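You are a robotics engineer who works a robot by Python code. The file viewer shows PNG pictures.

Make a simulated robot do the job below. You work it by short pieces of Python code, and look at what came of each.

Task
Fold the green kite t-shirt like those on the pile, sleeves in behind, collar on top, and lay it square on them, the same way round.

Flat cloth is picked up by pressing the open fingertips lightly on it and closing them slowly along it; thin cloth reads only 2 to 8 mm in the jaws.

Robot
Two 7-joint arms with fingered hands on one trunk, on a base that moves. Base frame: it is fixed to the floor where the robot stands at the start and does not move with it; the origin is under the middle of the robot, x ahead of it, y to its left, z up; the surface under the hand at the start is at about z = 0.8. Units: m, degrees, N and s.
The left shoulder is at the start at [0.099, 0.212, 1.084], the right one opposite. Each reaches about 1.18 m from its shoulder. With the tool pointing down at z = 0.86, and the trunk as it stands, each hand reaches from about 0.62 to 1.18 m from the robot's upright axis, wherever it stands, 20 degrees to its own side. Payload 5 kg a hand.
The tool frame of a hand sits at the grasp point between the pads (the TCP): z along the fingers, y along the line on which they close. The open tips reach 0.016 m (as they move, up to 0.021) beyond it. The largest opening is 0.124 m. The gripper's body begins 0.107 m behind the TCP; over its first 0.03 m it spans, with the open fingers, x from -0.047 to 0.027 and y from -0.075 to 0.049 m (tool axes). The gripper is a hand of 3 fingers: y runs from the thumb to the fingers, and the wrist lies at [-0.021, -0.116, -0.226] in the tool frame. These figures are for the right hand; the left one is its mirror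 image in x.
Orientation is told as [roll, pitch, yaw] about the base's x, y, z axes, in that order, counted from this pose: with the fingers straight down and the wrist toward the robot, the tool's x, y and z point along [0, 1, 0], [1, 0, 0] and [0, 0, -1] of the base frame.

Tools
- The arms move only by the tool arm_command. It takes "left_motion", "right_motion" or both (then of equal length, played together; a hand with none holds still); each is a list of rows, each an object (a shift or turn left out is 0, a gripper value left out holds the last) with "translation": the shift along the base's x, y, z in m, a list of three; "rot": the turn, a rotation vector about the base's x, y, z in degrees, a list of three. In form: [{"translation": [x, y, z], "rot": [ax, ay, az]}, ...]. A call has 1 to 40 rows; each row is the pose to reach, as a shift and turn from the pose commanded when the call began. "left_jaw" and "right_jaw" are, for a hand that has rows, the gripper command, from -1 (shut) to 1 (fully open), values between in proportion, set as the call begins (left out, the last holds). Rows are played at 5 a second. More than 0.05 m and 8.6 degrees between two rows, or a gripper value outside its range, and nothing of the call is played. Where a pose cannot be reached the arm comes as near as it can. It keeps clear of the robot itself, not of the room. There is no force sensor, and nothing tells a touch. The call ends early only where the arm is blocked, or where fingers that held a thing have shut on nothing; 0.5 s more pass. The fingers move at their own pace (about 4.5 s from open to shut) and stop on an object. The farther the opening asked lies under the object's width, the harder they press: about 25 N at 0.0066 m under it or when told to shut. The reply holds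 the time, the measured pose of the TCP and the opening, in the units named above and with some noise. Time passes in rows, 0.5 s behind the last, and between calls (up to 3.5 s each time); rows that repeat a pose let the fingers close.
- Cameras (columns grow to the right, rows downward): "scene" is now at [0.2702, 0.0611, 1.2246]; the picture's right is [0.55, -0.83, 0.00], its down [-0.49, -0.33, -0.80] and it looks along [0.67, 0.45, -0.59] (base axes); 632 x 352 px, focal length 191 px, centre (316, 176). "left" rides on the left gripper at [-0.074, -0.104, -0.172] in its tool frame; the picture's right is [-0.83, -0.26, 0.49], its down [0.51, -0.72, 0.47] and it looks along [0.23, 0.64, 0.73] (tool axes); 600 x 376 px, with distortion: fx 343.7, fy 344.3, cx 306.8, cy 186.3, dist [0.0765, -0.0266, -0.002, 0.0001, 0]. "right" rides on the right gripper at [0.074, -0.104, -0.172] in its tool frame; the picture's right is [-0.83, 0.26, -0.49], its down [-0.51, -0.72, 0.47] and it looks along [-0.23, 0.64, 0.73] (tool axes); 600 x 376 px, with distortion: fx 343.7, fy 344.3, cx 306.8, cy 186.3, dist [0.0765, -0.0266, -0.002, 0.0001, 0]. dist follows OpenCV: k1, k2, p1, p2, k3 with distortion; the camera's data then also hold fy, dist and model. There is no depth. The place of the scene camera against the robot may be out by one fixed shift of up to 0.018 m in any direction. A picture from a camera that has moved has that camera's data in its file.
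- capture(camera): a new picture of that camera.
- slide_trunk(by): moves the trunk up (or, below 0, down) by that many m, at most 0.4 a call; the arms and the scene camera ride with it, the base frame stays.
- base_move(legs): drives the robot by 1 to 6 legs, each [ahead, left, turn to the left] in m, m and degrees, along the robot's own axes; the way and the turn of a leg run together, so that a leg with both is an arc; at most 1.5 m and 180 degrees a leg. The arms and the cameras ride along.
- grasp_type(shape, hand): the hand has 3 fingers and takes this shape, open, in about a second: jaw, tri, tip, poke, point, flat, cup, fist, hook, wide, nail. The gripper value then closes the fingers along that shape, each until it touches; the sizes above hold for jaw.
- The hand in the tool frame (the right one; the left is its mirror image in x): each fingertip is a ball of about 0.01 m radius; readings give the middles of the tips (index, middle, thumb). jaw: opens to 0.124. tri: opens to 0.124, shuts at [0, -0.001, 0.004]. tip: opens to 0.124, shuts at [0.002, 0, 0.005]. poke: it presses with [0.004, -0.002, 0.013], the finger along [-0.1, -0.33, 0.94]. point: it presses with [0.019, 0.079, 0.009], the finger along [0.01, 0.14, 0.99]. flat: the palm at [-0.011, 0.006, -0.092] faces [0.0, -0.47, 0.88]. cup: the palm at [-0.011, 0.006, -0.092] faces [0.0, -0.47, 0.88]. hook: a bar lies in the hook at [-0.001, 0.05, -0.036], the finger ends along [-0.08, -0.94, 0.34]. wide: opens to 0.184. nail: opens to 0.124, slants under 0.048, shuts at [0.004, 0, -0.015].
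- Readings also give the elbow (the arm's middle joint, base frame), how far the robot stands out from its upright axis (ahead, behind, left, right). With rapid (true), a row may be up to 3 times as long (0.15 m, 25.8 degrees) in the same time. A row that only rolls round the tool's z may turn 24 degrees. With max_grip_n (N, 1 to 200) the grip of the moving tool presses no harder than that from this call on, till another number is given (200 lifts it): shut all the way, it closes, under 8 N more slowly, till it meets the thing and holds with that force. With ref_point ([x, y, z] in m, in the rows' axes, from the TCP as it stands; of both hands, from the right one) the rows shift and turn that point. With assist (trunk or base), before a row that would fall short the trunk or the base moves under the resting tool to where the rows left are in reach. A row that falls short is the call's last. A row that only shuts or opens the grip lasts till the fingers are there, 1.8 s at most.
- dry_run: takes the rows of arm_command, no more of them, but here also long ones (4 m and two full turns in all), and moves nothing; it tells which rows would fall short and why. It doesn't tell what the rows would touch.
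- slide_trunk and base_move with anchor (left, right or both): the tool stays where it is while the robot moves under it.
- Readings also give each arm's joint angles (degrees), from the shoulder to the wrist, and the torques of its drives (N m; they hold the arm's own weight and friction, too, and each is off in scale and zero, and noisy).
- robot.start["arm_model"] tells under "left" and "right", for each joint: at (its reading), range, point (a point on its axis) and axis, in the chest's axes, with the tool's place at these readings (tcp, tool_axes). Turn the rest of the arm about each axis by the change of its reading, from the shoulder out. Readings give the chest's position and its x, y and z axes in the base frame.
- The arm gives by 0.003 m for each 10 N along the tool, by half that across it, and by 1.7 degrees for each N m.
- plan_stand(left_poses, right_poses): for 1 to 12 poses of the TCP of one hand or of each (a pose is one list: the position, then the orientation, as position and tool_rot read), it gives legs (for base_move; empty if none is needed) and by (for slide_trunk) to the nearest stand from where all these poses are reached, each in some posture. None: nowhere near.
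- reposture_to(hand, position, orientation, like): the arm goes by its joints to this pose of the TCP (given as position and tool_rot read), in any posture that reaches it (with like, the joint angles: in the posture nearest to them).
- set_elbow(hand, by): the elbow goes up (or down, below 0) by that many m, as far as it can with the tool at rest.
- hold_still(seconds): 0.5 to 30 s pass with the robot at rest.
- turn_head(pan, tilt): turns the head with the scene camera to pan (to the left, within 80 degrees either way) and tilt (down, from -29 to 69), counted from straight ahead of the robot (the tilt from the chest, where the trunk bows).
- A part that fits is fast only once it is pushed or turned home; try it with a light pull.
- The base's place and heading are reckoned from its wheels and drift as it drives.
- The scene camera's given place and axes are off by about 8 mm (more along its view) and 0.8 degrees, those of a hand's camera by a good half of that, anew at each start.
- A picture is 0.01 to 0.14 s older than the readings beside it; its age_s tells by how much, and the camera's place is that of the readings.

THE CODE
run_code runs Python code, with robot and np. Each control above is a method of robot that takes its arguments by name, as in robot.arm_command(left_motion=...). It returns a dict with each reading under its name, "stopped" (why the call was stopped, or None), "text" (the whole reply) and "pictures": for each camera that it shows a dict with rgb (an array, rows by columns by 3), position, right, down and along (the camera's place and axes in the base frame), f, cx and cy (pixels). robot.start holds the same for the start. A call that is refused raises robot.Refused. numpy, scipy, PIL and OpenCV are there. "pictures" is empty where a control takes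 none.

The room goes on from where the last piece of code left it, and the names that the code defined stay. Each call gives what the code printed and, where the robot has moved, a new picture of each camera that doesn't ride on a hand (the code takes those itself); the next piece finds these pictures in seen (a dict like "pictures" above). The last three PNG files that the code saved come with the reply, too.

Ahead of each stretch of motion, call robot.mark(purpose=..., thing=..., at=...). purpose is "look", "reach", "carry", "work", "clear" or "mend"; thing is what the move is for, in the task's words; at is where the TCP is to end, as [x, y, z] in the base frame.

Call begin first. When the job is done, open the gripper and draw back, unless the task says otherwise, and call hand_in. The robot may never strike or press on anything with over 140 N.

Request:
begin()

```text
The code runs in /workdir/runs/start0.
clock: 0.0
left_position: [0.5178, 0.4922, 1.0418]
left_tool_rot: [0.3, 0.1, 0.1]
left_gripper_width: 0.1235
left_shape: jaw
left_fingertips: [[-0.0091, 0.0708, 0.0033], [0.0156, 0.071, 0.0051], [0.0006, -0.0727, 0.0019]]
left_joint angles: [29.3, 74.4, 46.3, 128.7, 81.8, -98.2, 26.9]
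left_joint torques: [10.83, 35.29, 13.61, -3.87, -0.41, 1.29, -0.42]
left_elbow: [0.1119, 0.68, 0.9782]
right_position: [0.7004, -0.0488, 1.043]
right_tool_rot: [-0.2, 0.0, -0.2]
right_gripper_width: 0.1238
right_shape: jaw
right_fingertips: [[0.009, 0.0712, 0.0031], [-0.0161, 0.0713, 0.005], [0.0, -0.0722, 0.0018]]
right_joint angles: [133.6, 38.7, -74.1, 117.7, 68.0, -97.5, 74.4]
right_joint torques: [41.29, -2.93, 20.58, -1.01, -2.08, 0.65, 0.03]
right_elbow: [0.49, -0.4838, 1.1443]
trunk travel left (down, up): [-0.273, 0.291]
robot x, y, heading: [0.0002, -0.0016, -0.0]
stands out: [0.8, 0.3, 0.77, 0.57]
chest position: [0.0835, -0.0002, 1.0959]
chest axes: [[0.8063, -0.0001, -0.5916], [0.0001, 1.0, 0.0], [0.5916, 0.0, 0.8063]]
head pan, tilt: [33.7, 36.4]
at 0 s; pictures: scene
```

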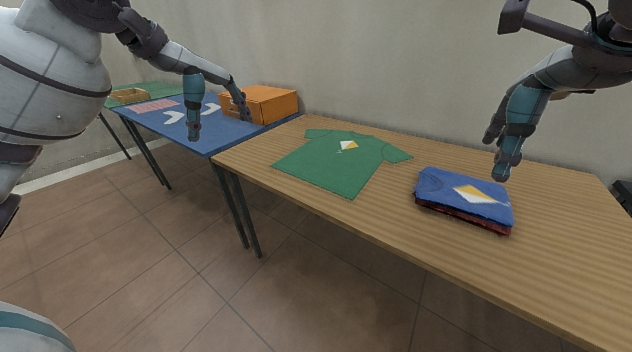

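```python
from PIL import Image
import json
s=robot.start
print({k:v for k,v in s.items() if k not in('pictures','text','arm_model')})
print(s['arm_model'])
for k,p in s['pictures'].items():
    print(k,{a:b for a,b in p.items() if a!='rgb'})
def save(p,name,sc=2,crop=None):
    im=Image.fromarray(np.asarray(p['rgb']).astype(np.uint8))
    if crop: im=im.crop(crop)
    im=im.resize((int(im.width*sc),int(im.height*sc)),Image.LANCZOS)
    im.save(name)
caps={}
for c in ['scene','left','right']:
    r=robot.capture(camera=c)
    caps[c]=r['pictures'][c]
    print(c,{a:b for a,b in caps[c].items() if a!='rgb'})
save(caps['scene'],'s.png',4,(240,100,560,260))
save(caps['left'],'l.png')
save(caps['right'],'r.png')
```

```text
{'stopped': None, 'clock': 0.0, 'left_position': [0.5178, 0.4922, 1.0418], 'left_tool_rot': [0.3, 0.1, 0.1], 'left_gripper_width': 0.1235, 'left_shape': 'jaw', 'left_fingertips': [[-0.0091, 0.0708, 0.0033], [0.0156, 0.071, 0.0051], [0.0006, -0.0727, 0.0019]], 'left_joint angles': [29.3, 74.4, 46.3, 128.7, 81.8, -98.2, 26.9], 'left_joint torques': [10.83, 35.29, 13.61, -3.87, -0.41, 1.29, -0.42], 'left_elbow': [0.1119, 0.68, 0.9782], 'right_position': [0.7004, -0.0488, 1.043], 'right_tool_rot': [-0.2, 0.0, -0.2], 'right_gripper_width': 0.1238, 'right_shape': 'jaw', 'right_fingertips': [[0.009, 0.0712, 0.0031], [-0.0161, 0.0713, 0.005], [0.0, -0.0722, 0.0018]], 'right_joint angles': [133.6, 38.7, -74.1, 117.7, 68.0, -97.5, 74.4], 'right_joint torques': [41.29, -2.93, 20.58, -1.01, -2.08, 0.65, 0.03], 'right_elbow': [0.49, -0.4838, 1.1443], 'trunk travel left (down, up)': [-0.273, 0.291], 'robot x, y, heading': [0.0002, -0.0016, -0.0], 'stands out': [0.8, 0.3, 0.77, 0.57], 'chest position': [0.0835, -0.0002, 1.0959], 'chest axes': [[0.8063, -0.0001, -0.5916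], [0.0001, 1.0, 0.0], [0.5916, 0.0, 0.8063]], 'head pan, tilt': [33.7, 36.4]}
{'left': {'at': [29.29, 74.42, 46.33, 128.69, 81.76, -98.16, 26.91], 'range': [[-66.0, 170.0], [-23.0, 147.0], [-147.0, 147.0], [2.0, 144.0], [-164.0, 164.0], [-115.0, 115.0], [-172.0, 172.0]], 'point': [[0.02, 0.1279, 0.0], [0.02, 0.2117, 0.0], [0.0388, 0.35, -0.0336], [0.0922, 0.6795, -0.0781], [0.119, 0.6472, 0.0615], [0.1556, 0.5119, 0.3271], [0.2083, 0.5123, 0.3112]], 'axis': [[0.0, -1.0, 0.0], [0.8722, 0.0, 0.4892], [-0.1314, -0.9633, 0.2342], [0.9562, -0.1855, -0.2263], [-0.1219, 0.4505, -0.8844], [-0.1262, -0.8908, -0.4364], [-0.9572, -0.0062, 0.2893]], 'slides': [False, False, False, False, False, False, False], 'tcp': [0.3823, 0.4922, 0.2134], 'tool_axes': [[-0.0053, 1.0, 0.0036], [0.8071, 0.0022, 0.5904], [0.5903, 0.0061, -0.8071]]}, 'right': {'at': [133.56, 38.66, -74.11, 117.72, 67.98, -97.5, 74.43], 'range': [[-66.0, 170.0], [-23.0, 147.0], [-147.0, 147.0], [2.0, 144.0], [-164.0, 164.0], [-115.0, 115.0], [-172.0, 172.0]], 'point': [[0.02, -0.128, 0.0], [0.02, -0.2117, 0.0], [0.1012, -0.3014, 0.0772], [0.2996, -0.4836, 0.2794], [0.3154, -0.3559, 0.348], [0.3019, -0.069, 0.4356], [0.3546, -0.0692, 0.4198]], 'axis': [[0.0, -1.0, 0.0], [0.6891, 0.0, -0.7247], [0.5659, -0.6247, 0.5381], [-0.7867, -0.2138, 0.5791], [-0.0448, 0.9554, 0.2919], [0.2758, -0.269, 0.9228], [0.9578, -0.004, -0.2874]], 'slides': [False, False, False, False, False, False, False], 'tcp': [0.5288, -0.0486, 0.3224], 'tool_axes': [[0.0039, 1.0, -0.0006], [0.806, -0.0028, 0.592], [0.592, -0.0028, -0.806]]}}
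scene {'position': array([0.2702, 0.0611, 1.2246]), 'right': array([ 0.5546, -0.8321,  0.    ]), 'down': array([-0.4943, -0.3295, -0.8044]), 'along': array([ 0.6693,  0.4462, -0.5941]), 'f': 191.2, 'cx': 316.0, 'cy': 176.0, 'age_s': 0.046}
right {'position': array([0.5984, 0.0261, 1.2146]), 'right': array([ 0.2591, -0.8293,  0.4951]), 'down': array([-0.7227, -0.5065, -0.4702]), 'along': array([ 0.6407, -0.236 , -0.7307]), 'f': 343.7, 'cx': 306.8, 'cy': 186.3, 'fy': 344.3, 'dist': array([ 0.0765, -0.0266, -0.002 ,  0.0001,  0.    ]), 'model': 'radial', 'age_s': 0.017}
left {'position': array([0.4141, 0.4162, 1.2132]), 'right': array([-0.2605, -0.8279, -0.4968]), 'down': array([-0.7232,  0.5082, -0.4675]), 'along': array([ 0.6396,  0.2375, -0.7312]), 'f': 343.7, 'cx': 306.8, 'cy': 186.3, 'fy': 344.3, 'dist': array([ 0.0765, -0.0266, -0.002 ,  0.0001,  0.    ]), 'model': 'radial', 'age_s': 0.023}
scene {'position': array([0.2702, 0.0611, 1.2246]), 'right': array([ 0.5546, -0.8321,  0.    ]), 'down': array([-0.4943, -0.3295, -0.8044]), 'along': array([ 0.6693,  0.4462, -0.5941]), 'f': 191.2, 'cx': 316.0, 'cy': 176.0, 'age_s': 0.046}
left {'position': array([0.4141, 0.4162, 1.2132]), 'right': array([-0.2605, -0.8279, -0.4968]), 'down': array([-0.7232,  0.5082, -0.4675]), 'along': array([ 0.6396,  0.2375, -0.7312]), 'f': 343.7, 'cx': 306.8, 'cy': 186.3, 'fy': 344.3, 'dist': array([ 0.0765, -0.0266, -0.002 ,  0.0001,  0.    ]), 'model': 'radial', 'age_s': 0.023}
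right {'position': array([0.5984, 0.0261, 1.2146]), 'right': array([ 0.2591, -0.8293,  0.4951]), 'down': array([-0.7227, -0.5065, -0.4702]), 'along': array([ 0.6407, -0.236 , -0.7307]), 'f': 343.7, 'cx': 306.8, 'cy': 186.3, 'fy': 344.3, 'dist': array([ 0.0765, -0.0266, -0.002 ,  0.0001,  0.    ]), 'model': 'radial', 'age_s': 0.017}
at 0 s; pictures: s.png, l.png, r.png
```

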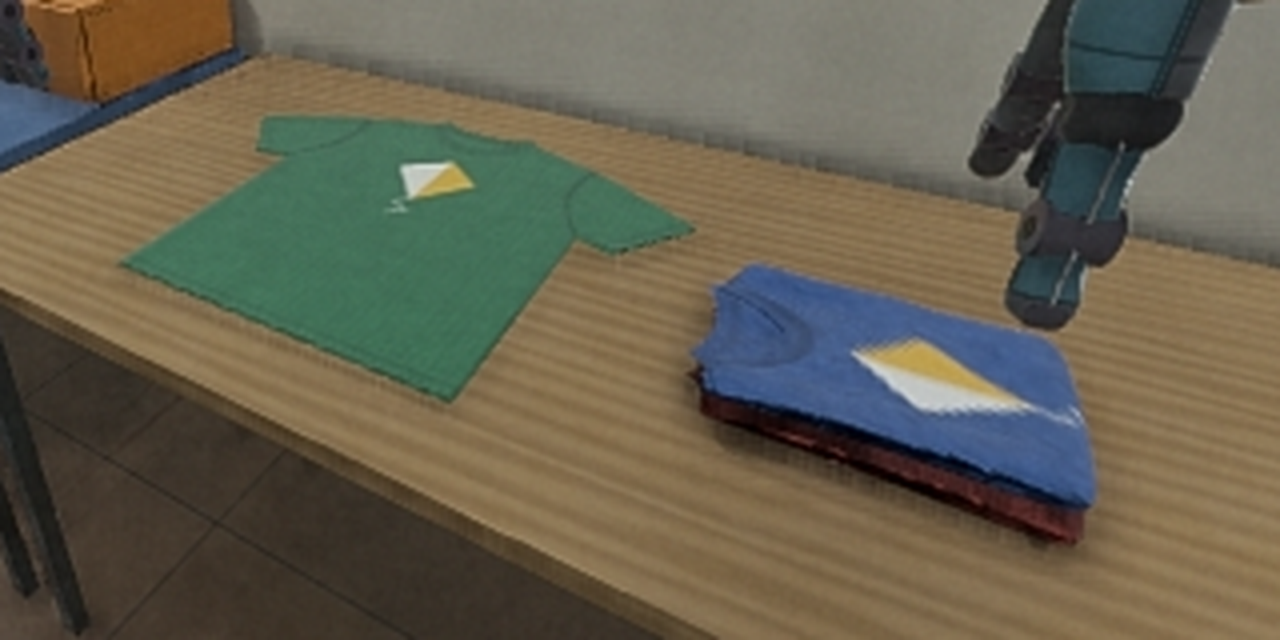

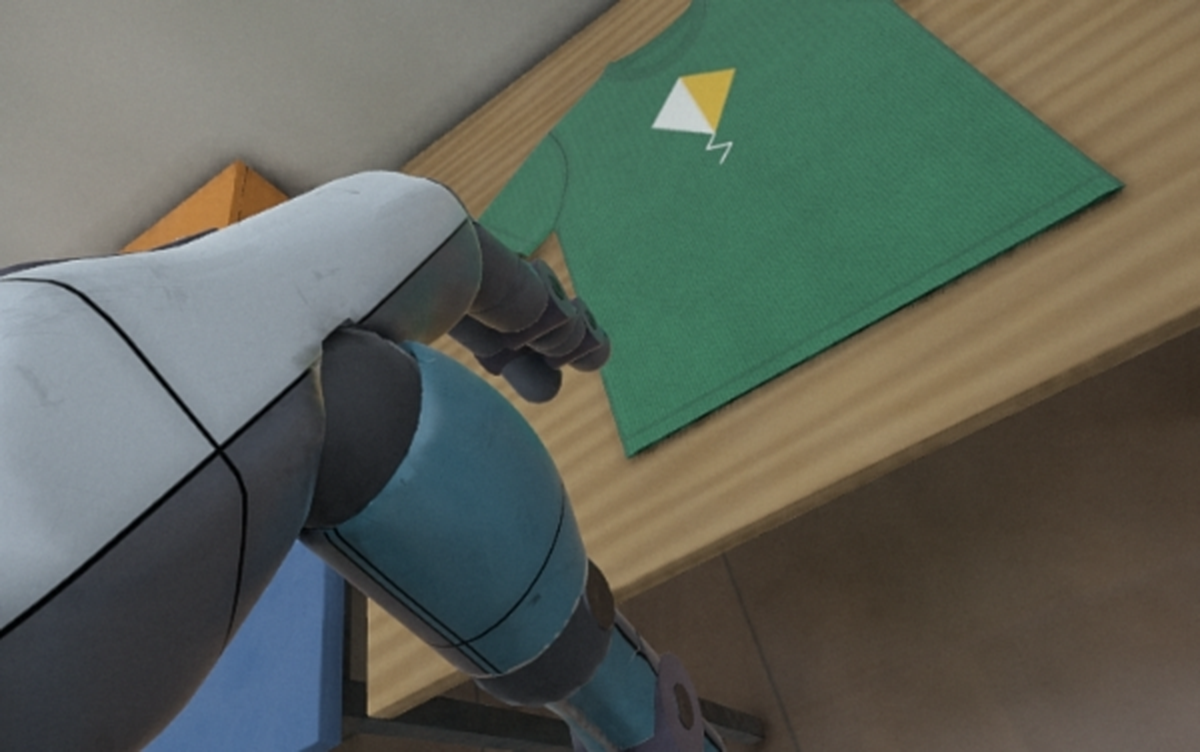

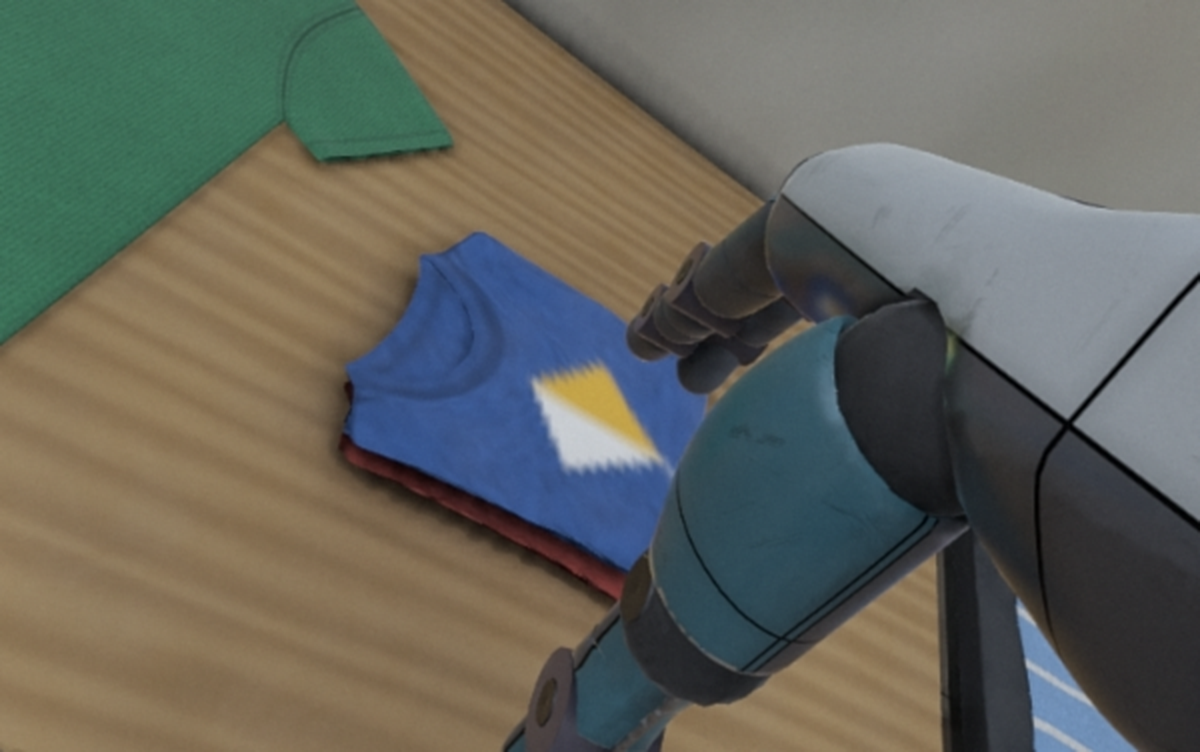

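```python
import cv2
from PIL import ImageDraw
def proj(p,P):
    P=np.asarray(P,float); d=P-p['position']
    x=d@p['right']; y=d@p['down']; z=d@p['along']
    z=np.where(z<1e-3,1e-3,z)
    x=x/z;y=y/z
    if 'dist' in p:
        k1,k2,p1,p2,k3=p['dist']; r2=x*x+y*y; r2c=np.minimum(r2,2.0)
        f=1+k1*r2c+k2*r2c**2+k3*r2c**3
        x,y=x*f+2*p1*x*y+p2*(r2+2*x*x), y*f+p1*(r2+2*y*y)+2*p2*x*y
    return np.stack([p['cx']+p['f']*x,p['cy']+p.get('fy',p['f'])*y],-1)
def ray(p,u,v):
    if 'dist' in p:
        K=np.array([[p['f'],0,p['cx']],[0,p['fy'],p['cy']],[0,0,1]])
        x,y=cv2.undistortPoints(np.array([[[u,v]]],float),K,np.array(p['dist'],float))[0,0]
    else: x=(u-p['cx'])/p['f'];y=(v-p['cy'])/p['f']
    d=p['along']+x*p['right']+y*p['down']; return d/np.linalg.norm(d)
def bp(p,u,v,z=0.8):
    d=ray(p,u,v); return p['position']+d*(z-p['position'][2])/d[2]
def tri(*obs):
    A=np.zeros((3,3));b=np.zeros(3)
    for p,u,v in obs:
        d=ray(p,u,v);M=np.eye(3)-np.outer(d,d);A+=M;b+=M@p['position']
    X=np.linalg.solve(A,b)
    return X,[float(np.linalg.norm(np.cross(X-p['position'],ray(p,u,v)))) for p,u,v in obs]
def ortho(p,name=None,z=0.8,xr=(0.4,1.2),yr=(-0.35,0.85),res=0.001,grid=0.05):
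    xs=np.arange(xr[1],xr[0],-res);ys=np.arange(yr[1],yr[0],-res)
    X,Y=np.meshgrid(xs,ys,indexing='ij')
    uv=proj(p,np.stack([X,Y,np.full_like(X,z)],-1)).astype(np.float32)
    im=cv2.remap(np.asarray(p['rgb']).astype(np.uint8),uv[...,0],uv[...,1],cv2.INTER_CUBIC)
    I=Image.fromarray(im).convert('RGB');D=ImageDraw.Draw(I,'RGBA')
    if grid:
        for x in np.arange(np.ceil(xr[0]/grid)*grid,xr[1],grid):
            r=(xr[1]-x)/res;D.line([(0,r),(I.width,r)],fill=(255,255,255,60));D.text((2,r-10),f'{x:.2f}',fill=(255,255,0,255))
        for y in np.arange(np.ceil(yr[0]/grid)*grid,yr[1],grid):
            c=(yr[1]-y)/res;D.line([(c,0),(c,I.height)],fill=(255,255,255,60));D.text((c+2,2),f'{y:.2f}',fill=(255,255,0,255))
    if name:I.save(name)
    return I
ortho(caps['scene'],'s.png');ortho(caps['left'],'l.png');ortho(caps['right'],'r.png')
S,L,R=caps['scene'],caps['left'],caps['right']
sp=lambda u,v:(S,240+u/4-0.375,100+v/4-0.375)
lp=lambda u,v:(L,u/2-0.25,v/2-0.25)
rp=lambda u,v:(R,u/2-0.25,v/2-0.25)
print('hemL',tri(sp(121,264),lp(629,457)))
print('hemR',tri(sp(452,402),lp(1125,186)))
print('kite top',tri(sp(452,162),lp(735,68)))
print('sleeve',tri(sp(696,231),rp(453,146)))
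print('sleeve2',tri(sp(613,254),rp(321,162)))
print('armpit',tri(sp(577,241),rp(285,122)))
print('pile kite top',tri(sp(851,352),rp(531,379)))
print('pile kite r',tri(sp(917,339),rp(601,361)))
print('pile kite l',tri(sp(921,412),rp(566,471)))
print('pile corner',tri(sp(752,265),rp(478,232)))
```

```text
hemL (array([0.68806925, 0.55660631, 0.81412915]), [0.0011309742030103322, 0.0011309742030104683])
hemR (array([0.68907168, 0.20812473, 0.80879772]), [0.0054590865002356465, 0.005459086500235599])
kite top (array([0.9501508 , 0.33942037, 0.86497717]), [0.01161528857338489, 0.011615288573384888])
sleeve (array([1.08318659, 0.10115135, 0.80444899]), [0.003527008270908491, 0.003527008270908494])
sleeve2 (array([0.9805527 , 0.16197702, 0.80929883]), [0.0020361915205962308, 0.0020361915205963296])
armpit (array([1.01052124, 0.20437482, 0.79406597]), [0.002727846243475804, 0.0027278462434756814])
pile kite top (array([ 0.87710292, -0.0378559 ,  0.8475201 ]), [0.0008116021176670944, 0.00081160211766705])
pile kite r (array([ 0.92310299, -0.0791751 ,  0.84808155]), [0.0005252189363639837, 0.0005252189363639616])
pile kite l (array([ 0.82651511, -0.08280124,  0.84947244]), [0.000765970696333977, 0.00076597069633407])
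pile corner (array([0.97039931, 0.04359116, 0.84529772]), [0.0023255401585026937, 0.0023255401585027522])
at 0 s; pictures: s.png, l.png, r.png
```

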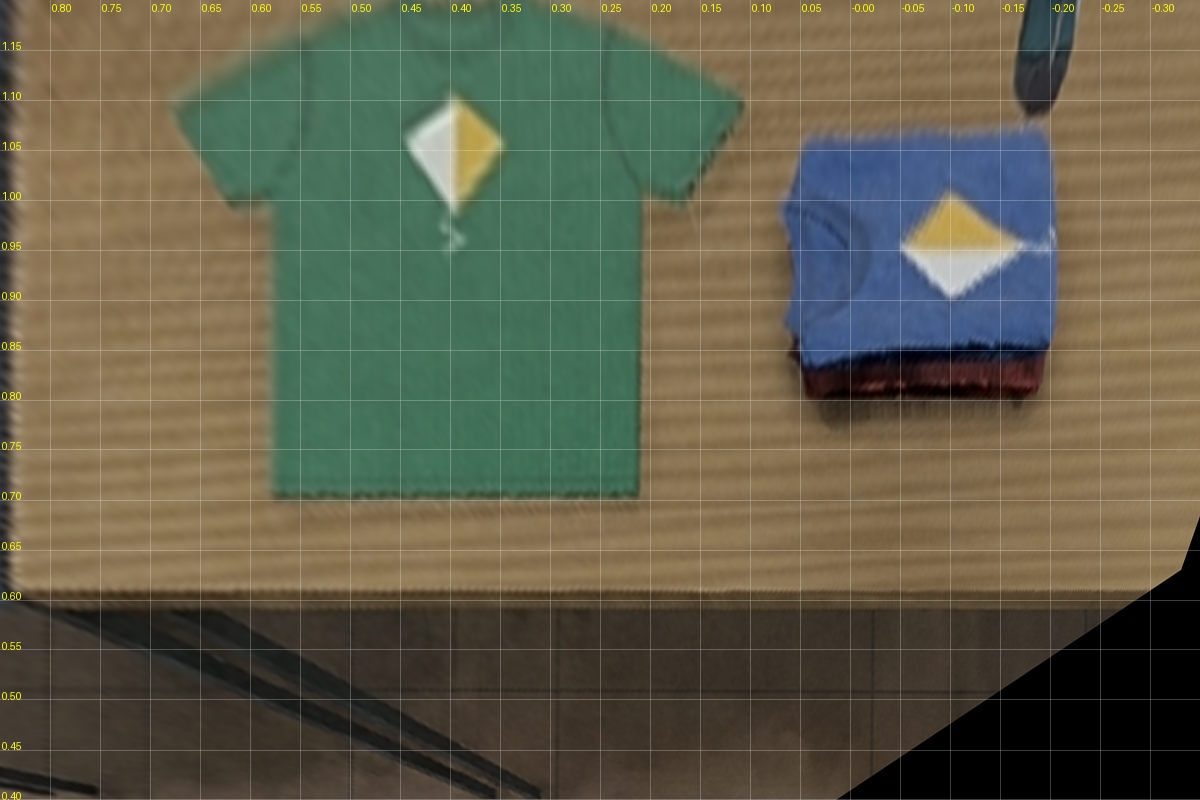

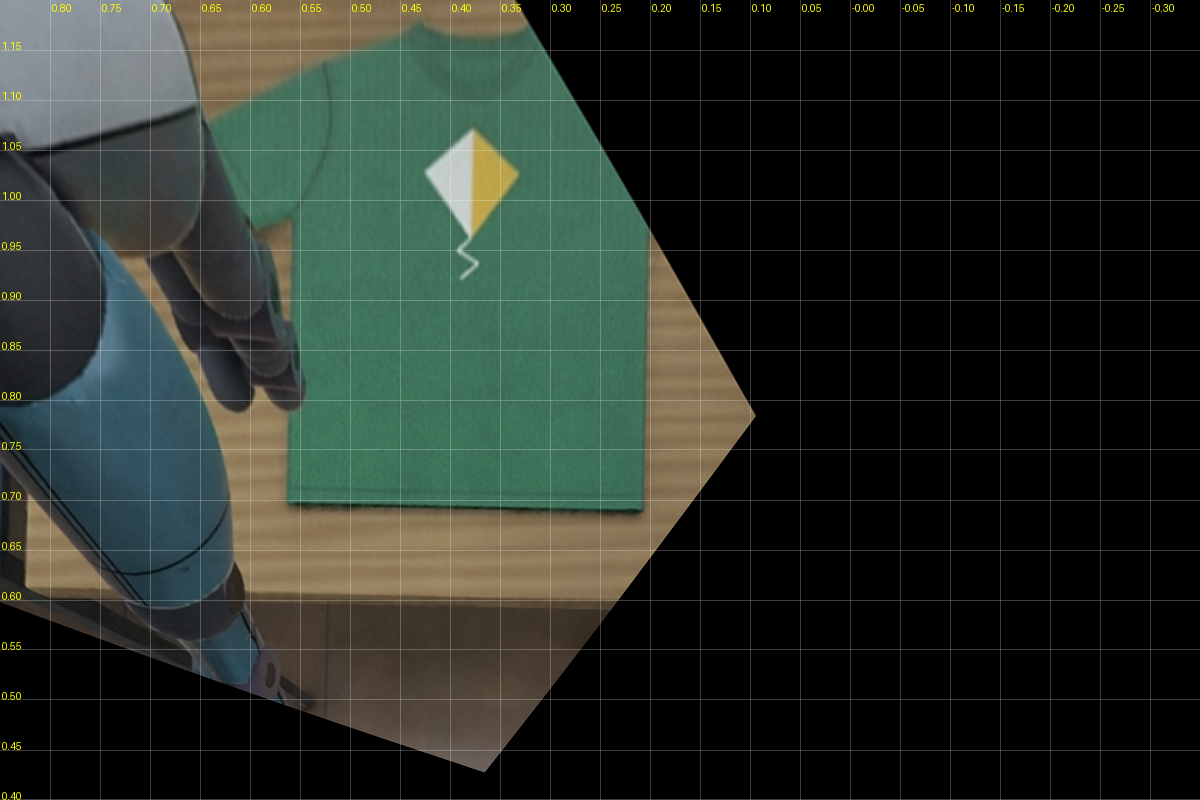

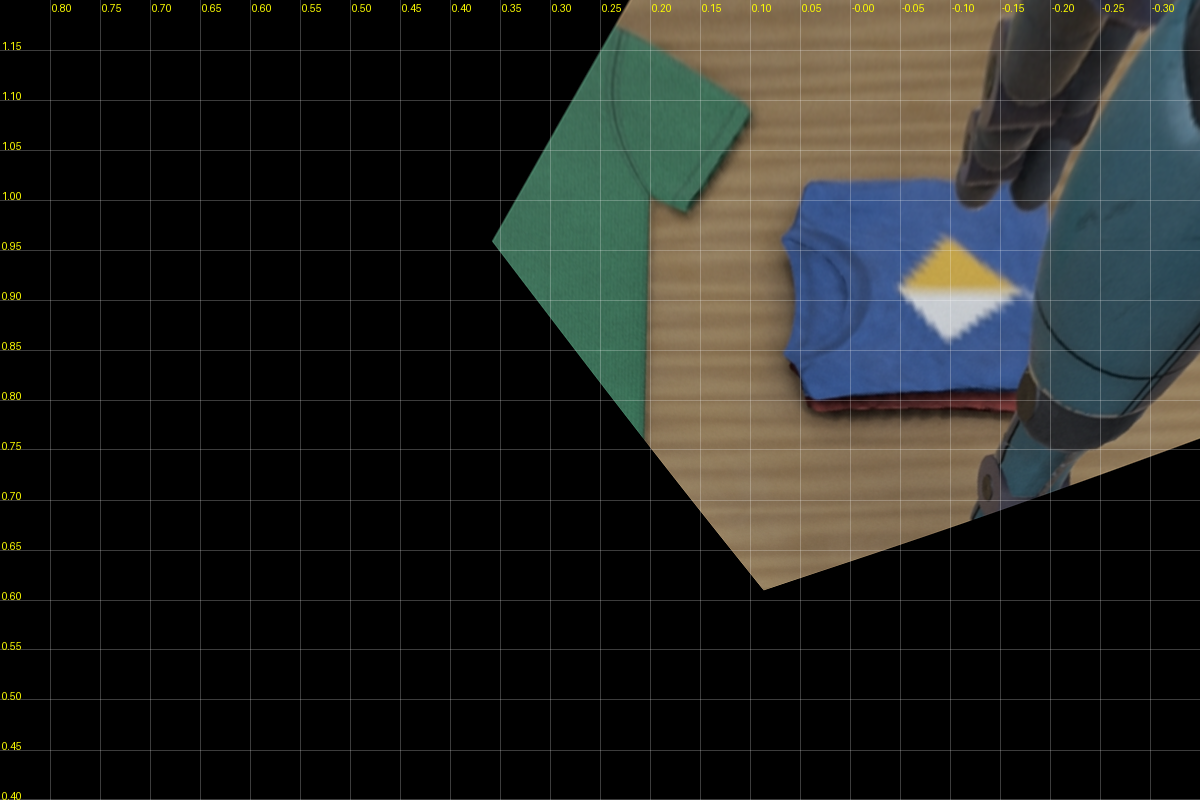

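```python
def avg(cam,n=8):
    ps=[robot.capture(camera=cam)['pictures'][cam] for _ in range(n)]
    p=dict(ps[-1]); p['rgb']=np.mean([np.asarray(q['rgb'],float) for q in ps],0).round().astype(np.uint8); return p
S,L,R=avg('scene'),avg('left'),avg('right')
def enh(p,crop,sc,g=1.5):
    im=Image.fromarray(np.clip(p['rgb'].astype(float)*g,0,255).astype(np.uint8)).crop(crop)
    return im.resize((int(im.width*sc),int(im.height*sc)),Image.BICUBIC)
a=enh(L,(260,0,400,90),5);b=enh(L,(300,160,440,250),5);c=enh(R,(120,0,260,90),5);d=enh(L,(450,60,590,150),5)
I=Image.new('RGB',(1400,900));I.paste(a,(0,0));I.paste(b,(700,0));I.paste(c,(0,450));I.paste(d,(700,450));I.save('a.png')
enh(R,(155,100,365,310),5).save('b.png')
ortho(S,'s.png',z=0.803,xr=(0.5,1.5),yr=(-0.8,1.0),res=0.0013,grid=0.1)
```

```text
at 0 s; pictures: a.png, b.png, s.png
```

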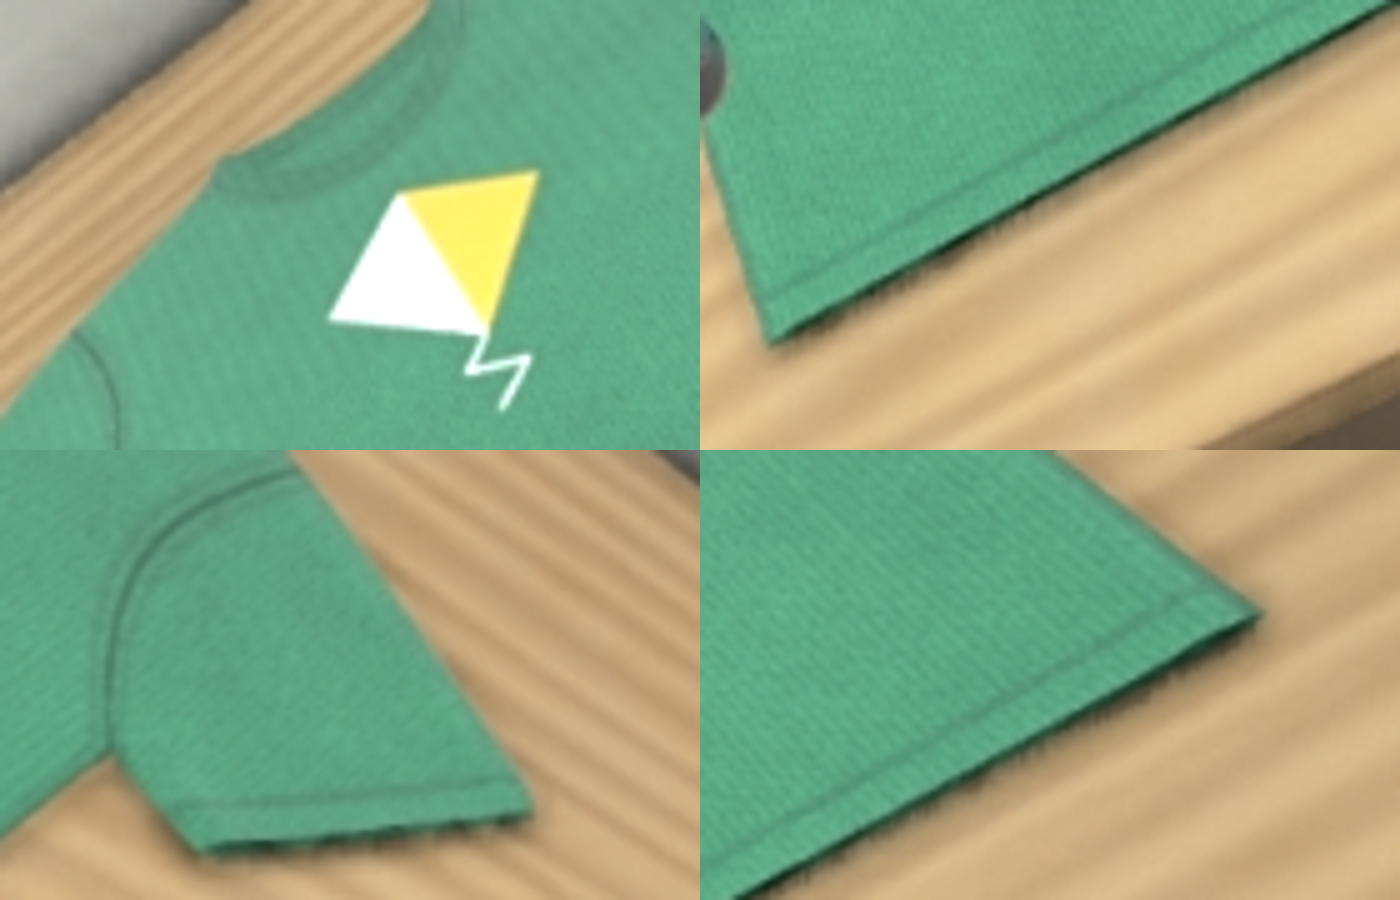

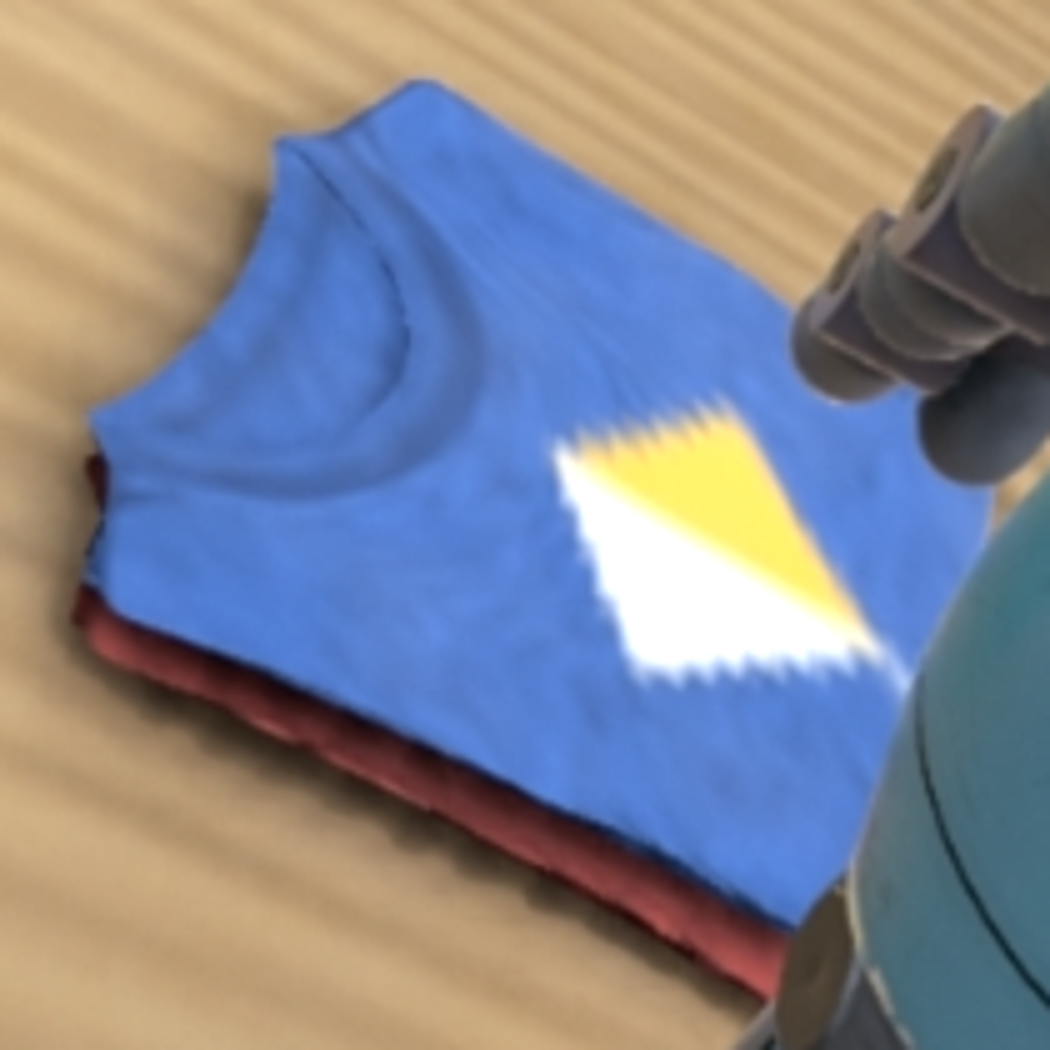

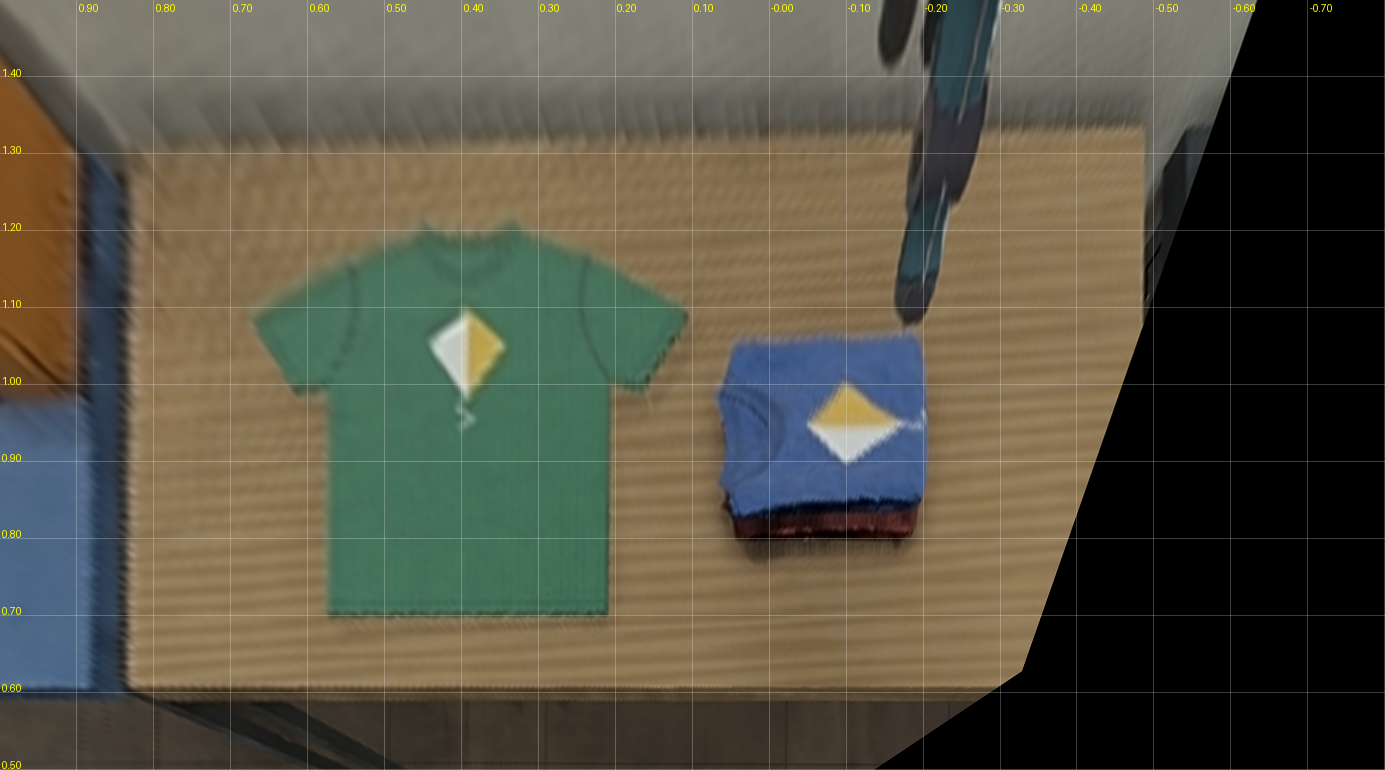

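```python
import time,os
print(os.cpu_count())
from scipy.spatial.transform import Rotation as Rot, Slerp
from scipy.optimize import least_squares
AM=robot.start['arm_model']
R0=np.array([[0,1,0],[1,0,0],[0,0,-1.]]).T
def Rrpy(r,p,y): return Rot.from_euler('xyz',[r,p,y],degrees=True).as_matrix()@R0
def rpy(Rm): return Rot.from_matrix(Rm@R0.T).as_euler('xyz',degrees=True)
def rodr(a,t):
    K=np.array([[0,-a[2],a[1]],[a[2],0,-a[0]],[-a[1],a[0],0]]);return np.eye(3)+np.sin(t)*K+(1-np.cos(t))*K@K
MD={}
for h in AM:
    m=AM[h];ax=np.array(m['axis']);ax/=np.linalg.norm(ax,axis=1)[:,None]
    U,_,Vt=np.linalg.svd(np.array(m['tool_axes']).T)
    MD[h]=dict(at=np.array(m['at']),rg=np.array(m['range']),pt=np.array(m['point']),ax=ax,tcp=np.array(m['tcp']),Rt=U@Vt)
def fk(h,q,cp,cR):
    m=MD[h];Rm=cR.copy();t=np.array(cp,float);pts=[];axs=[]
    for i in range(7):
        pts.append(Rm@m['pt'][i]+t);axs.append(Rm@m['ax'][i])
        Ri=rodr(m['ax'][i],np.radians(q[i]-m['at'][i]))
        t=t+Rm@(m['pt'][i]-Ri@m['pt'][i]);Rm=Rm@Ri
    return Rm@m['tcp']+t,Rm@m['Rt'],np.array(pts),np.array(axs)
def jac(p,pts,axs): return np.vstack([np.cross(axs,p-pts).T,axs.T])
def ik(h,P,Rm,q0,cp,cR,it=60,null=0.02):
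    m=MD[h];q=np.array(q0,float);lo,hi=m['rg'][:,0]+2,m['rg'][:,1]-2;mid=(lo+hi)/2;half=(hi-lo)/2
    for k in range(it):
        p,Rc,pts,axs=fk(h,q,cp,cR)
        e=np.r_[P-p,0.3*Rot.from_matrix(Rm@Rc.T).as_rotvec()]
        J=jac(p,pts,axs);J[3:]*=0.3
        act=np.ones(7)
        for _ in range(2):
            Ja=J*act;Ji=Ja.T@np.linalg.inv(Ja@Ja.T+2e-4*np.eye(6))
            s_=(q-mid)/half
            dq=Ji@e+(np.eye(7)-Ji@Ja)@(-null*4*s_**5*act)*(k<it-8)
            bad=((q<=lo+.01)&(dq<0))|((q>=hi-.01)&(dq>0))
            if not bad.any():break
            act[bad]=0
        dq*=min(1,0.2/(np.abs(dq).max()+1e-9))
        q=np.clip(q+np.degrees(dq),lo,hi)
    p,Rc,pts,axs=fk(h,q,cp,cR)
    return q,np.linalg.norm(P-p),np.degrees(np.linalg.norm(Rot.from_matrix(Rm@Rc.T).as_rotvec())),pts
cp0=np.array(s['chest position']);cR0=np.array(s['chest axes']).T
for h in MD:
    p,Rc,pts,_=fk(h,s[h+'_joint angles'],cp0,cR0);print(h,p.round(3),rpy(Rc).round(1),pts.round(3)[[1,3,5]])
d=robot.dry_run(left_motion=[{'translation':[0.3,0,-0.1]}],right_motion=[{'translation':[0.3,0.2,-0.1]}])
print(d['text'])
print(robot.plan_stand(left_poses=[[1.13,0.55,0.82,0,0,10],[0.76,0.66,1.3,0,0,45],[0.76,0.2,0.82,0,0,50]],right_poses=[[1.13,0.22,0.82,0,0,-10],[1.08,0.66,1.3,0,0,80],[1.08,0.2,0.82,0,0,95]])['text'])
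```

```text
2
left [0.518 0.492 1.041] [0.3 0.2 0.1] [[0.1   0.211 1.084]
 [0.112 0.679 0.978]
 [0.403 0.512 1.267]]
right [ 0.701 -0.049  1.044] [-0.2 -0.1 -0.2] [[ 0.1   -0.212  1.084]
 [ 0.49  -0.484  1.144]
 [ 0.585 -0.07   1.269]]
every row is in reach
left fingertips at the last pose, as now bent (base frame): [[0.889, 0.483, 0.938], [0.889, 0.508, 0.937], [0.746, 0.492, 0.94]]
right fingertips at the last pose, as now bent (base frame): [[1.071, 0.16, 0.939], [1.072, 0.135, 0.938], [0.928, 0.152, 0.941]]
legs: [[0.45, 0.375, 0.0]]
by: 0.1
at 0 s; pictures: scene
```

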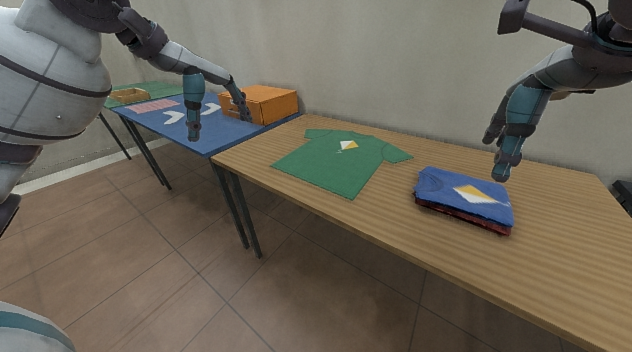

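```python
from scipy.interpolate import PchipInterpolator
def Ry_(yaw,tilt=0,roll=0):
    # yaw about z, tilt: fingers swing toward the hand's forward direction
    return (Rot.from_euler('z',yaw,degrees=True)*Rot.from_euler('y',-tilt,degrees=True)*Rot.from_euler('x',roll,degrees=True)).as_matrix()@R0
def chest(bx,by,hd,dz=0):
    Rz=Rot.from_euler('z',hd,degrees=True).as_matrix();return Rz@cp0+np.array([bx,by,dz]),Rz@cR0
def segd(a,b,c,d):
    t=np.linspace(0,1,12)[:,None];A=a+(b-a)*t;C=c+(d-c)*t
    return np.linalg.norm(A[:,None]-C[None],axis=2).min()
def evalpath(PL,PR,cp,cR,qL=None,qR=None,verbose=False):
    qL=np.array(s['left_joint angles']) if qL is None else qL;qR=np.array(s['right_joint angles']) if qR is None else qR
    out=[]
    for (pl,Rl),(pr,Rr) in zip(PL,PR):
        qL,el,al,ptl=ik('left',pl,Rl,qL,cp,cR,it=25);qR,er,ar,ptr=ik('right',pr,Rr,qR,cp,cR,it=25)
        dd=min(segd(a,b,c,d) for a,b in[(ptl[3],ptl[5]),(ptl[5],pl)] for c,d in [(ptr[3],ptr[5]),(ptr[5],pr)])
        out.append((el,al,er,ar,dd,ptl[3][2],ptr[3][2]))
        if verbose:print(pl.round(2),qL.round(0),f'{el:.3f} {al:.0f}',ptl[3].round(2),'|',pr.round(2),qR.round(0),f'{er:.3f} {ar:.0f}',ptr[3].round(2),f'd {dd:.2f}')
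    return np.array(out),qL,qR
def flip_path(keys,n,half=0.165):
    K=np.array(keys,float);f=PchipInterpolator(np.arange(len(K)),K);PL=[];PR=[]
    for t in np.linspace(0,len(K)-1,n):
        x,y,z,a,yl,tl,yr,tr=f(t);d=np.array([-np.sin(np.radians(a)),np.cos(np.radians(a)),0])*half
        PL.append((np.array([x,y,z])+d,Ry_(yl,tl)));PR.append((np.array([x,y,z])-d,Ry_(yr,tr)))
    return PL,PR
keys=[[1.12,0.385,0.82,0,10,0,-10,0],[1.05,0.42,1.05,20,15,20,15,20],[0.95,0.55,1.26,65,25,45,55,45],[0.91,0.64,1.28,90,35,50,70,50],[0.91,0.40,1.05,90,45,35,80,35],[0.91,0.18,0.83,90,50,20,90,25]]
PL,PR=flip_path(keys,16)
for st in [(0.15,0.3,0),(0.2,0.3,0),(0.2,0.4,0),(0.2,0.2,15),(0.2,0.1,25),(0.25,0.3,0),(0.2,0.3,15)]:
    o,_,_=evalpath(PL,PR,*chest(*st));print(st,o[:,:4].max(0).round(3),o[:,4:].min(0).round(2))
o,_,_=evalpath(PL,PR,*chest(0.2,0.3,0),verbose=True)
import shutil;print(shutil.which('gcc'),shutil.which('cc'),shutil.which('g++'))
```

```text
(0.15, 0.3, 0) [ 0.16  26.352  0.     0.   ] [0.27 1.01 0.91]
(0.2, 0.3, 0) [ 0.176 24.174  0.     0.   ] [0.29 1.07 0.89]
(0.2, 0.4, 0) [ 0.256 31.654  0.     0.   ] [0.25 1.05 0.9 ]
(0.2, 0.2, 15) [ 0.2   22.918  0.     0.   ] [0.32 1.01 0.87]
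(0.2, 0.1, 25) [ 0.193 16.266  0.     0.   ] [0.32 1.01 0.88]
(0.25, 0.3, 0) [ 0.17  27.247  0.     0.   ] [0.32 1.05 0.87]
(0.2, 0.3, 15) [ 0.304 26.504  0.     0.   ] [0.31 1.02 0.88]
[1.12 0.55 0.82] [-29. 142.  47.  89.  72. -46.  73.] 0.000 0 [0.67 0.78 1.23] | [1.12 0.22 0.82] [118.  31. -83.  87.  49. -78.  69.] 0.000 0 [ 0.73 -0.13  1.03] d 0.33
[1.09 0.55 0.9 ] [-24. 136.  52. 100.  63. -54.  79.] 0.000 0 [0.63 0.83 1.24] | [1.11 0.23 0.9 ] [121.  33. -80.  93.  48. -77.  64.] 0.000 0 [ 0.72 -0.15  1.05] d 0.33
[1.04 0.56 0.98] [-18. 130.  54. 110.  58. -61.  83.] 0.000 0 [0.58 0.86 1.26] | [1.11 0.24 0.98] [123.  35. -76.  97.  48. -74.  57.] 0.000 0 [ 0.71 -0.16  1.07] d 0.33
[0.99 0.58 1.05] [-10. 125.  55. 119.  54. -69.  86.] 0.000 0 [0.53 0.89 1.27] | [1.11 0.26 1.05] [124.  35. -71.  98.  49. -69.  49.] 0.000 0 [ 0.71 -0.16  1.08] d 0.33
[0.93 0.59 1.13] [  0. 119.  56. 129.  52. -78.  88.] 0.000 0 [0.47 0.91 1.28] | [1.11 0.32 1.13] [125.  33. -65.  96.  54. -59.  37.] 0.000 0 [ 0.72 -0.14  1.09] d 0.33
[0.85 0.61 1.22] [ 13. 116.  55. 137.  51. -86.  88.] 0.000 0 [0.41 0.93 1.29] | [1.11 0.4  1.22] [125.  26. -59.  89.  64. -48.  21.] 0.000 0 [ 0.74 -0.09  1.09] d 0.33
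[0.8  0.62 1.26] [ 22. 115.  53. 141.  52. -92.  89.] 0.000 0 [0.38 0.93 1.3 ] | [1.1  0.48 1.26] [125.  18. -55.  81.  75. -42.   6.] 0.000 0 [ 0.76 -0.03  1.09] d 0.33
[0.77 0.63 1.27] [ 31. 118.  47. 142.  55. -94.  91.] 0.010 1 [0.35 0.92 1.33] | [1.09 0.55 1.27] [125.  11. -53.  75.  80. -40.  -2.] 0.000 0 [0.78 0.03 1.09] d 0.33
[0.75 0.64 1.28] [ 39. 122.  40. 142.  58. -94.  94.] 0.017 2 [0.32 0.9  1.36] | [1.08 0.61 1.28] [125.   4. -51.  69.  84. -39.  -9.] 0.000 0 [0.78 0.08 1.09] d 0.32
[0.74 0.64 1.28] [ 43. 128.  35. 142.  60. -93.  98.] 0.017 3 [0.29 0.88 1.4 ] | [1.08 0.64 1.28] [125.   0. -49.  65.  89. -40. -17.] 0.000 0 [0.78 0.11 1.09] d 0.32
[0.74 0.59 1.24] [ 35. 139.  39. 142.  68. -97. 111.] 0.023 4 [0.34 0.81 1.46] | [1.08 0.59 1.24] [121.   4. -47.  67.  94. -46. -24.] 0.000 0 [0.78 0.08 1.06] d 0.32
[0.74 0.5  1.14] [   8.  145.   61.  142.   75. -113.  127.] 0.023 4 [0.51 0.76 1.44] | [1.08 0.5  1.14] [113.  12. -45.  74.  98. -55. -30.] 0.000 0 [0.77 0.01 1.  ] d 0.33
[0.74 0.4  1.05] [  -9.  145.   71.  142.   75. -113.  135.] 0.054 12 [0.6  0.76 1.37] | [1.08 0.4  1.05] [106.  19. -42.  77. 101. -63. -38.] 0.000 0 [ 0.74 -0.05  0.95] d 0.33
[0.74 0.32 0.98] [ -24.  145.   76.  142.   70. -113.  141.] 0.091 17 [0.66 0.76 1.28] | [1.08 0.32 0.98] [101.  24. -40.  75. 104. -70. -47.] 0.000 0 [ 0.72 -0.08  0.92] d 0.33
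[0.74 0.25 0.9 ] [ -41.  145.   82.  141.   61. -113.  142.] 0.123 23 [0.7  0.76 1.17] | [1.08 0.25 0.9 ] [ 98.  27. -39.  72. 106. -76. -57.] 0.000 0 [ 0.7  -0.11  0.9 ] d 0.32
[0.74 0.18 0.83] [ -54.  145.   82.  142.   49. -113.  146.] 0.176 24 [0.71 0.76 1.07] | [1.08 0.18 0.83] [ 95.  30. -39.  66. 108. -82. -67.] 0.000 0 [ 0.68 -0.13  0.89] d 0.29
None None None
at 0 s; pictures: none, as the robot has not moved
```

```python
qn=np.array([118,31,-83,87,49,-78,69.])
keys=[[1.12,0.385,0.82,0,10,0,-10,0],[1.07,0.42,1.05,20,15,20,15,20],[0.98,0.55,1.26,65,30,45,55,45],[0.94,0.62,1.28,90,45,45,70,50],[0.94,0.40,1.05,90,50,30,80,35],[0.94,0.18,0.83,90,55,15,90,25]]
PL,PR=flip_path(keys,16)
for st in [(0.1,0.1,0),(0.1,0.2,0),(0.1,0.3,0),(0.15,0.1,0),(0.15,0.2,0),(0.15,0.3,0),(0.2,0.1,0),(0.2,0.2,0),(0.2,0.3,0),(0.2,0.0,20),(0.2,0.1,20),(0.25,0.0,30),(0.25,-0.1,45)]:
    o,_,_=evalpath(PL,PR,*chest(*st),qL=qn,qR=qn);print(st,o[:,:4].max(0).round(3),o[:,4:].min(0).round(2))
o,_,_=evalpath(PL,PR,*chest(0.15,0.2,0),qL=qn,qR=qn,verbose=True)
```

```text
(0.1, 0.1, 0) [0.    0.    0.065 6.721] [0.11 1.03 1.04]
(0.1, 0.2, 0) [0.015 4.31  0.043 3.559] [0.08 1.03 1.01]
(0.1, 0.3, 0) [0.026 6.978 0.013 0.774] [0.04 1.03 1.01]
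(0.15, 0.1, 0) [0.014 3.256 0.035 3.726] [0.23 1.03 0.95]
(0.15, 0.2, 0) [0.027 8.109 0.    0.   ] [0.18 1.03 0.93]
(0.15, 0.3, 0) [ 0.039 11.123  0.     0.   ] [0.13 1.03 0.94]
(0.2, 0.1, 0) [0.033 6.464 0.007 0.727] [0.29 1.03 0.91]
(0.2, 0.2, 0) [ 0.04  11.283  0.     0.   ] [0.25 1.03 0.9 ]
(0.2, 0.3, 0) [ 0.049 15.187  0.     0.   ] [0.2  1.03 0.9 ]
(0.2, 0.0, 20) [0. 0. 0. 0.] [0.32 1.03 0.88]
(0.2, 0.1, 20) [0. 0. 0. 0.] [0.32 1.02 0.87]
(0.25, 0.0, 30) [0. 0. 0. 0.] [0.32 1.02 0.89]
(0.25, -0.1, 45) [0.015 0.762 0.    0.   ] [0.3  1.05 0.94]
[1.12 0.55 0.82] [116.  47. -78.  77.  57. -65.  44.] 0.000 0 [0.6  0.74 1.03] | [1.12 0.22 0.82] [119.  17. -82.  72.  48. -77.  67.] 0.000 0 [ 0.71 -0.12  1.03] d 0.33
[1.1  0.55 0.9 ] [118.  52. -74.  87.  53. -68.  48.] 0.000 0 [0.57 0.76 1.05] | [1.12 0.23 0.9 ] [122.  19. -80.  77.  46. -76.  62.] 0.000 0 [ 0.71 -0.14  1.06] d 0.33
[1.06 0.56 0.98] [120.  57. -71.  97.  49. -73.  53.] 0.000 0 [0.54 0.79 1.06] | [1.12 0.24 0.98] [124.  21. -76.  80.  45. -73.  56.] 0.000 0 [ 0.71 -0.15  1.08] d 0.33
[1.01 0.58 1.05] [122.  61. -67. 106.  45. -77.  57.] 0.000 0 [0.51 0.82 1.08] | [1.13 0.26 1.05] [125.  21. -71.  81.  46. -66.  47.] 0.000 0 [ 0.71 -0.15  1.09] d 0.33
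[0.95 0.59 1.13] [124.  67. -62. 117.  40. -83.  61.] 0.000 0 [0.47 0.84 1.09] | [1.13 0.32 1.13] [126.  18. -66.  78.  51. -56.  34.] 0.000 0 [ 0.71 -0.13  1.1 ] d 0.33
[0.88 0.61 1.22] [127.  71. -57. 126.  35. -91.  63.] 0.000 0 [0.43 0.85 1.11] | [1.13 0.4  1.22] [128.  11. -60.  68.  64. -44.  14.] 0.000 0 [ 0.72 -0.07  1.11] d 0.33
[0.83 0.62 1.26] [130.  71. -55. 130.  33. -99.  63.] 0.000 0 [0.43 0.86 1.12] | [1.13 0.48 1.26] [129.   2. -54.  55.  80. -39.  -9.] 0.000 0 [0.73 0.   1.13] d 0.33
[0.8  0.62 1.27] [ 133.   70.  -55.  132.   32. -108.   64.] 0.000 0 [0.44 0.85 1.13] | [1.12 0.54 1.27] [130.  -6. -50.  45.  89. -39. -24.] 0.000 0 [0.72 0.07 1.13] d 0.33
[0.78 0.62 1.28] [ 152.   70.  -75.  133.   35. -113.   70.] 0.000 0 [0.42 0.85 1.18] | [1.11 0.6  1.28] [132. -14. -45.  34.  97. -40. -37.] 0.000 0 [0.7  0.12 1.15] d 0.32
[0.77 0.62 1.28] [ 168.   69.  -93.  132.   38. -113.   76.] 0.003 1 [0.4  0.85 1.22] | [1.1  0.62 1.28] [135. -19. -39.  21. 103. -44. -51.] 0.000 0 [0.68 0.17 1.18] d 0.32
[0.77 0.58 1.24] [ 168.   67.  -98.  135.   41. -113.   84.] 0.015 5 [0.41 0.84 1.22] | [1.1  0.58 1.24] [130. -14. -40.  30. 102. -49. -49.] 0.000 0 [0.71 0.13 1.14] d 0.32
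[0.77 0.49 1.14] [ 168.   57. -108.  137.   51. -113.  105.] 0.027 8 [0.47 0.8  1.27] | [1.1  0.49 1.14] [121.  -3. -43.  45. 100. -56. -46.] 0.000 0 [0.73 0.04 1.06] d 0.33
[0.77 0.4  1.05] [ 168.   37. -118.  135.   67. -113.  132.] 0.018 4 [0.56 0.67 1.34] | [1.1  0.4  1.05] [114.   4. -43.  51. 100. -63. -49.] 0.000 0 [ 0.72 -0.02  1.01] d 0.32
[0.77 0.33 0.98] [ 163.   23. -119.  131.   76. -113.  147.] 0.000 0 [0.62 0.57 1.34] | [1.1  0.33 0.98] [110.   8. -42.  51. 101. -70. -56.] 0.000 0 [ 0.71 -0.06  0.97] d 0.29
[0.77 0.25 0.9 ] [ 154.   15. -118.  124.   79. -111.  155.] 0.000 0 [0.67 0.5  1.29] | [1.1  0.25 0.9 ] [106.  12. -41.  49. 102. -76. -64.] 0.000 0 [ 0.7  -0.09  0.95] d 0.24
[0.77 0.18 0.83] [ 147.    7. -118.  116.   81. -108.  159.] 0.000 0 [0.7  0.43 1.24] | [1.1  0.18 0.83] [104.  14. -41.  43. 103. -82. -74.] 0.000 0 [ 0.7  -0.11  0.93] d 0.18
at 0 s; pictures: none, as the robot has not moved
```

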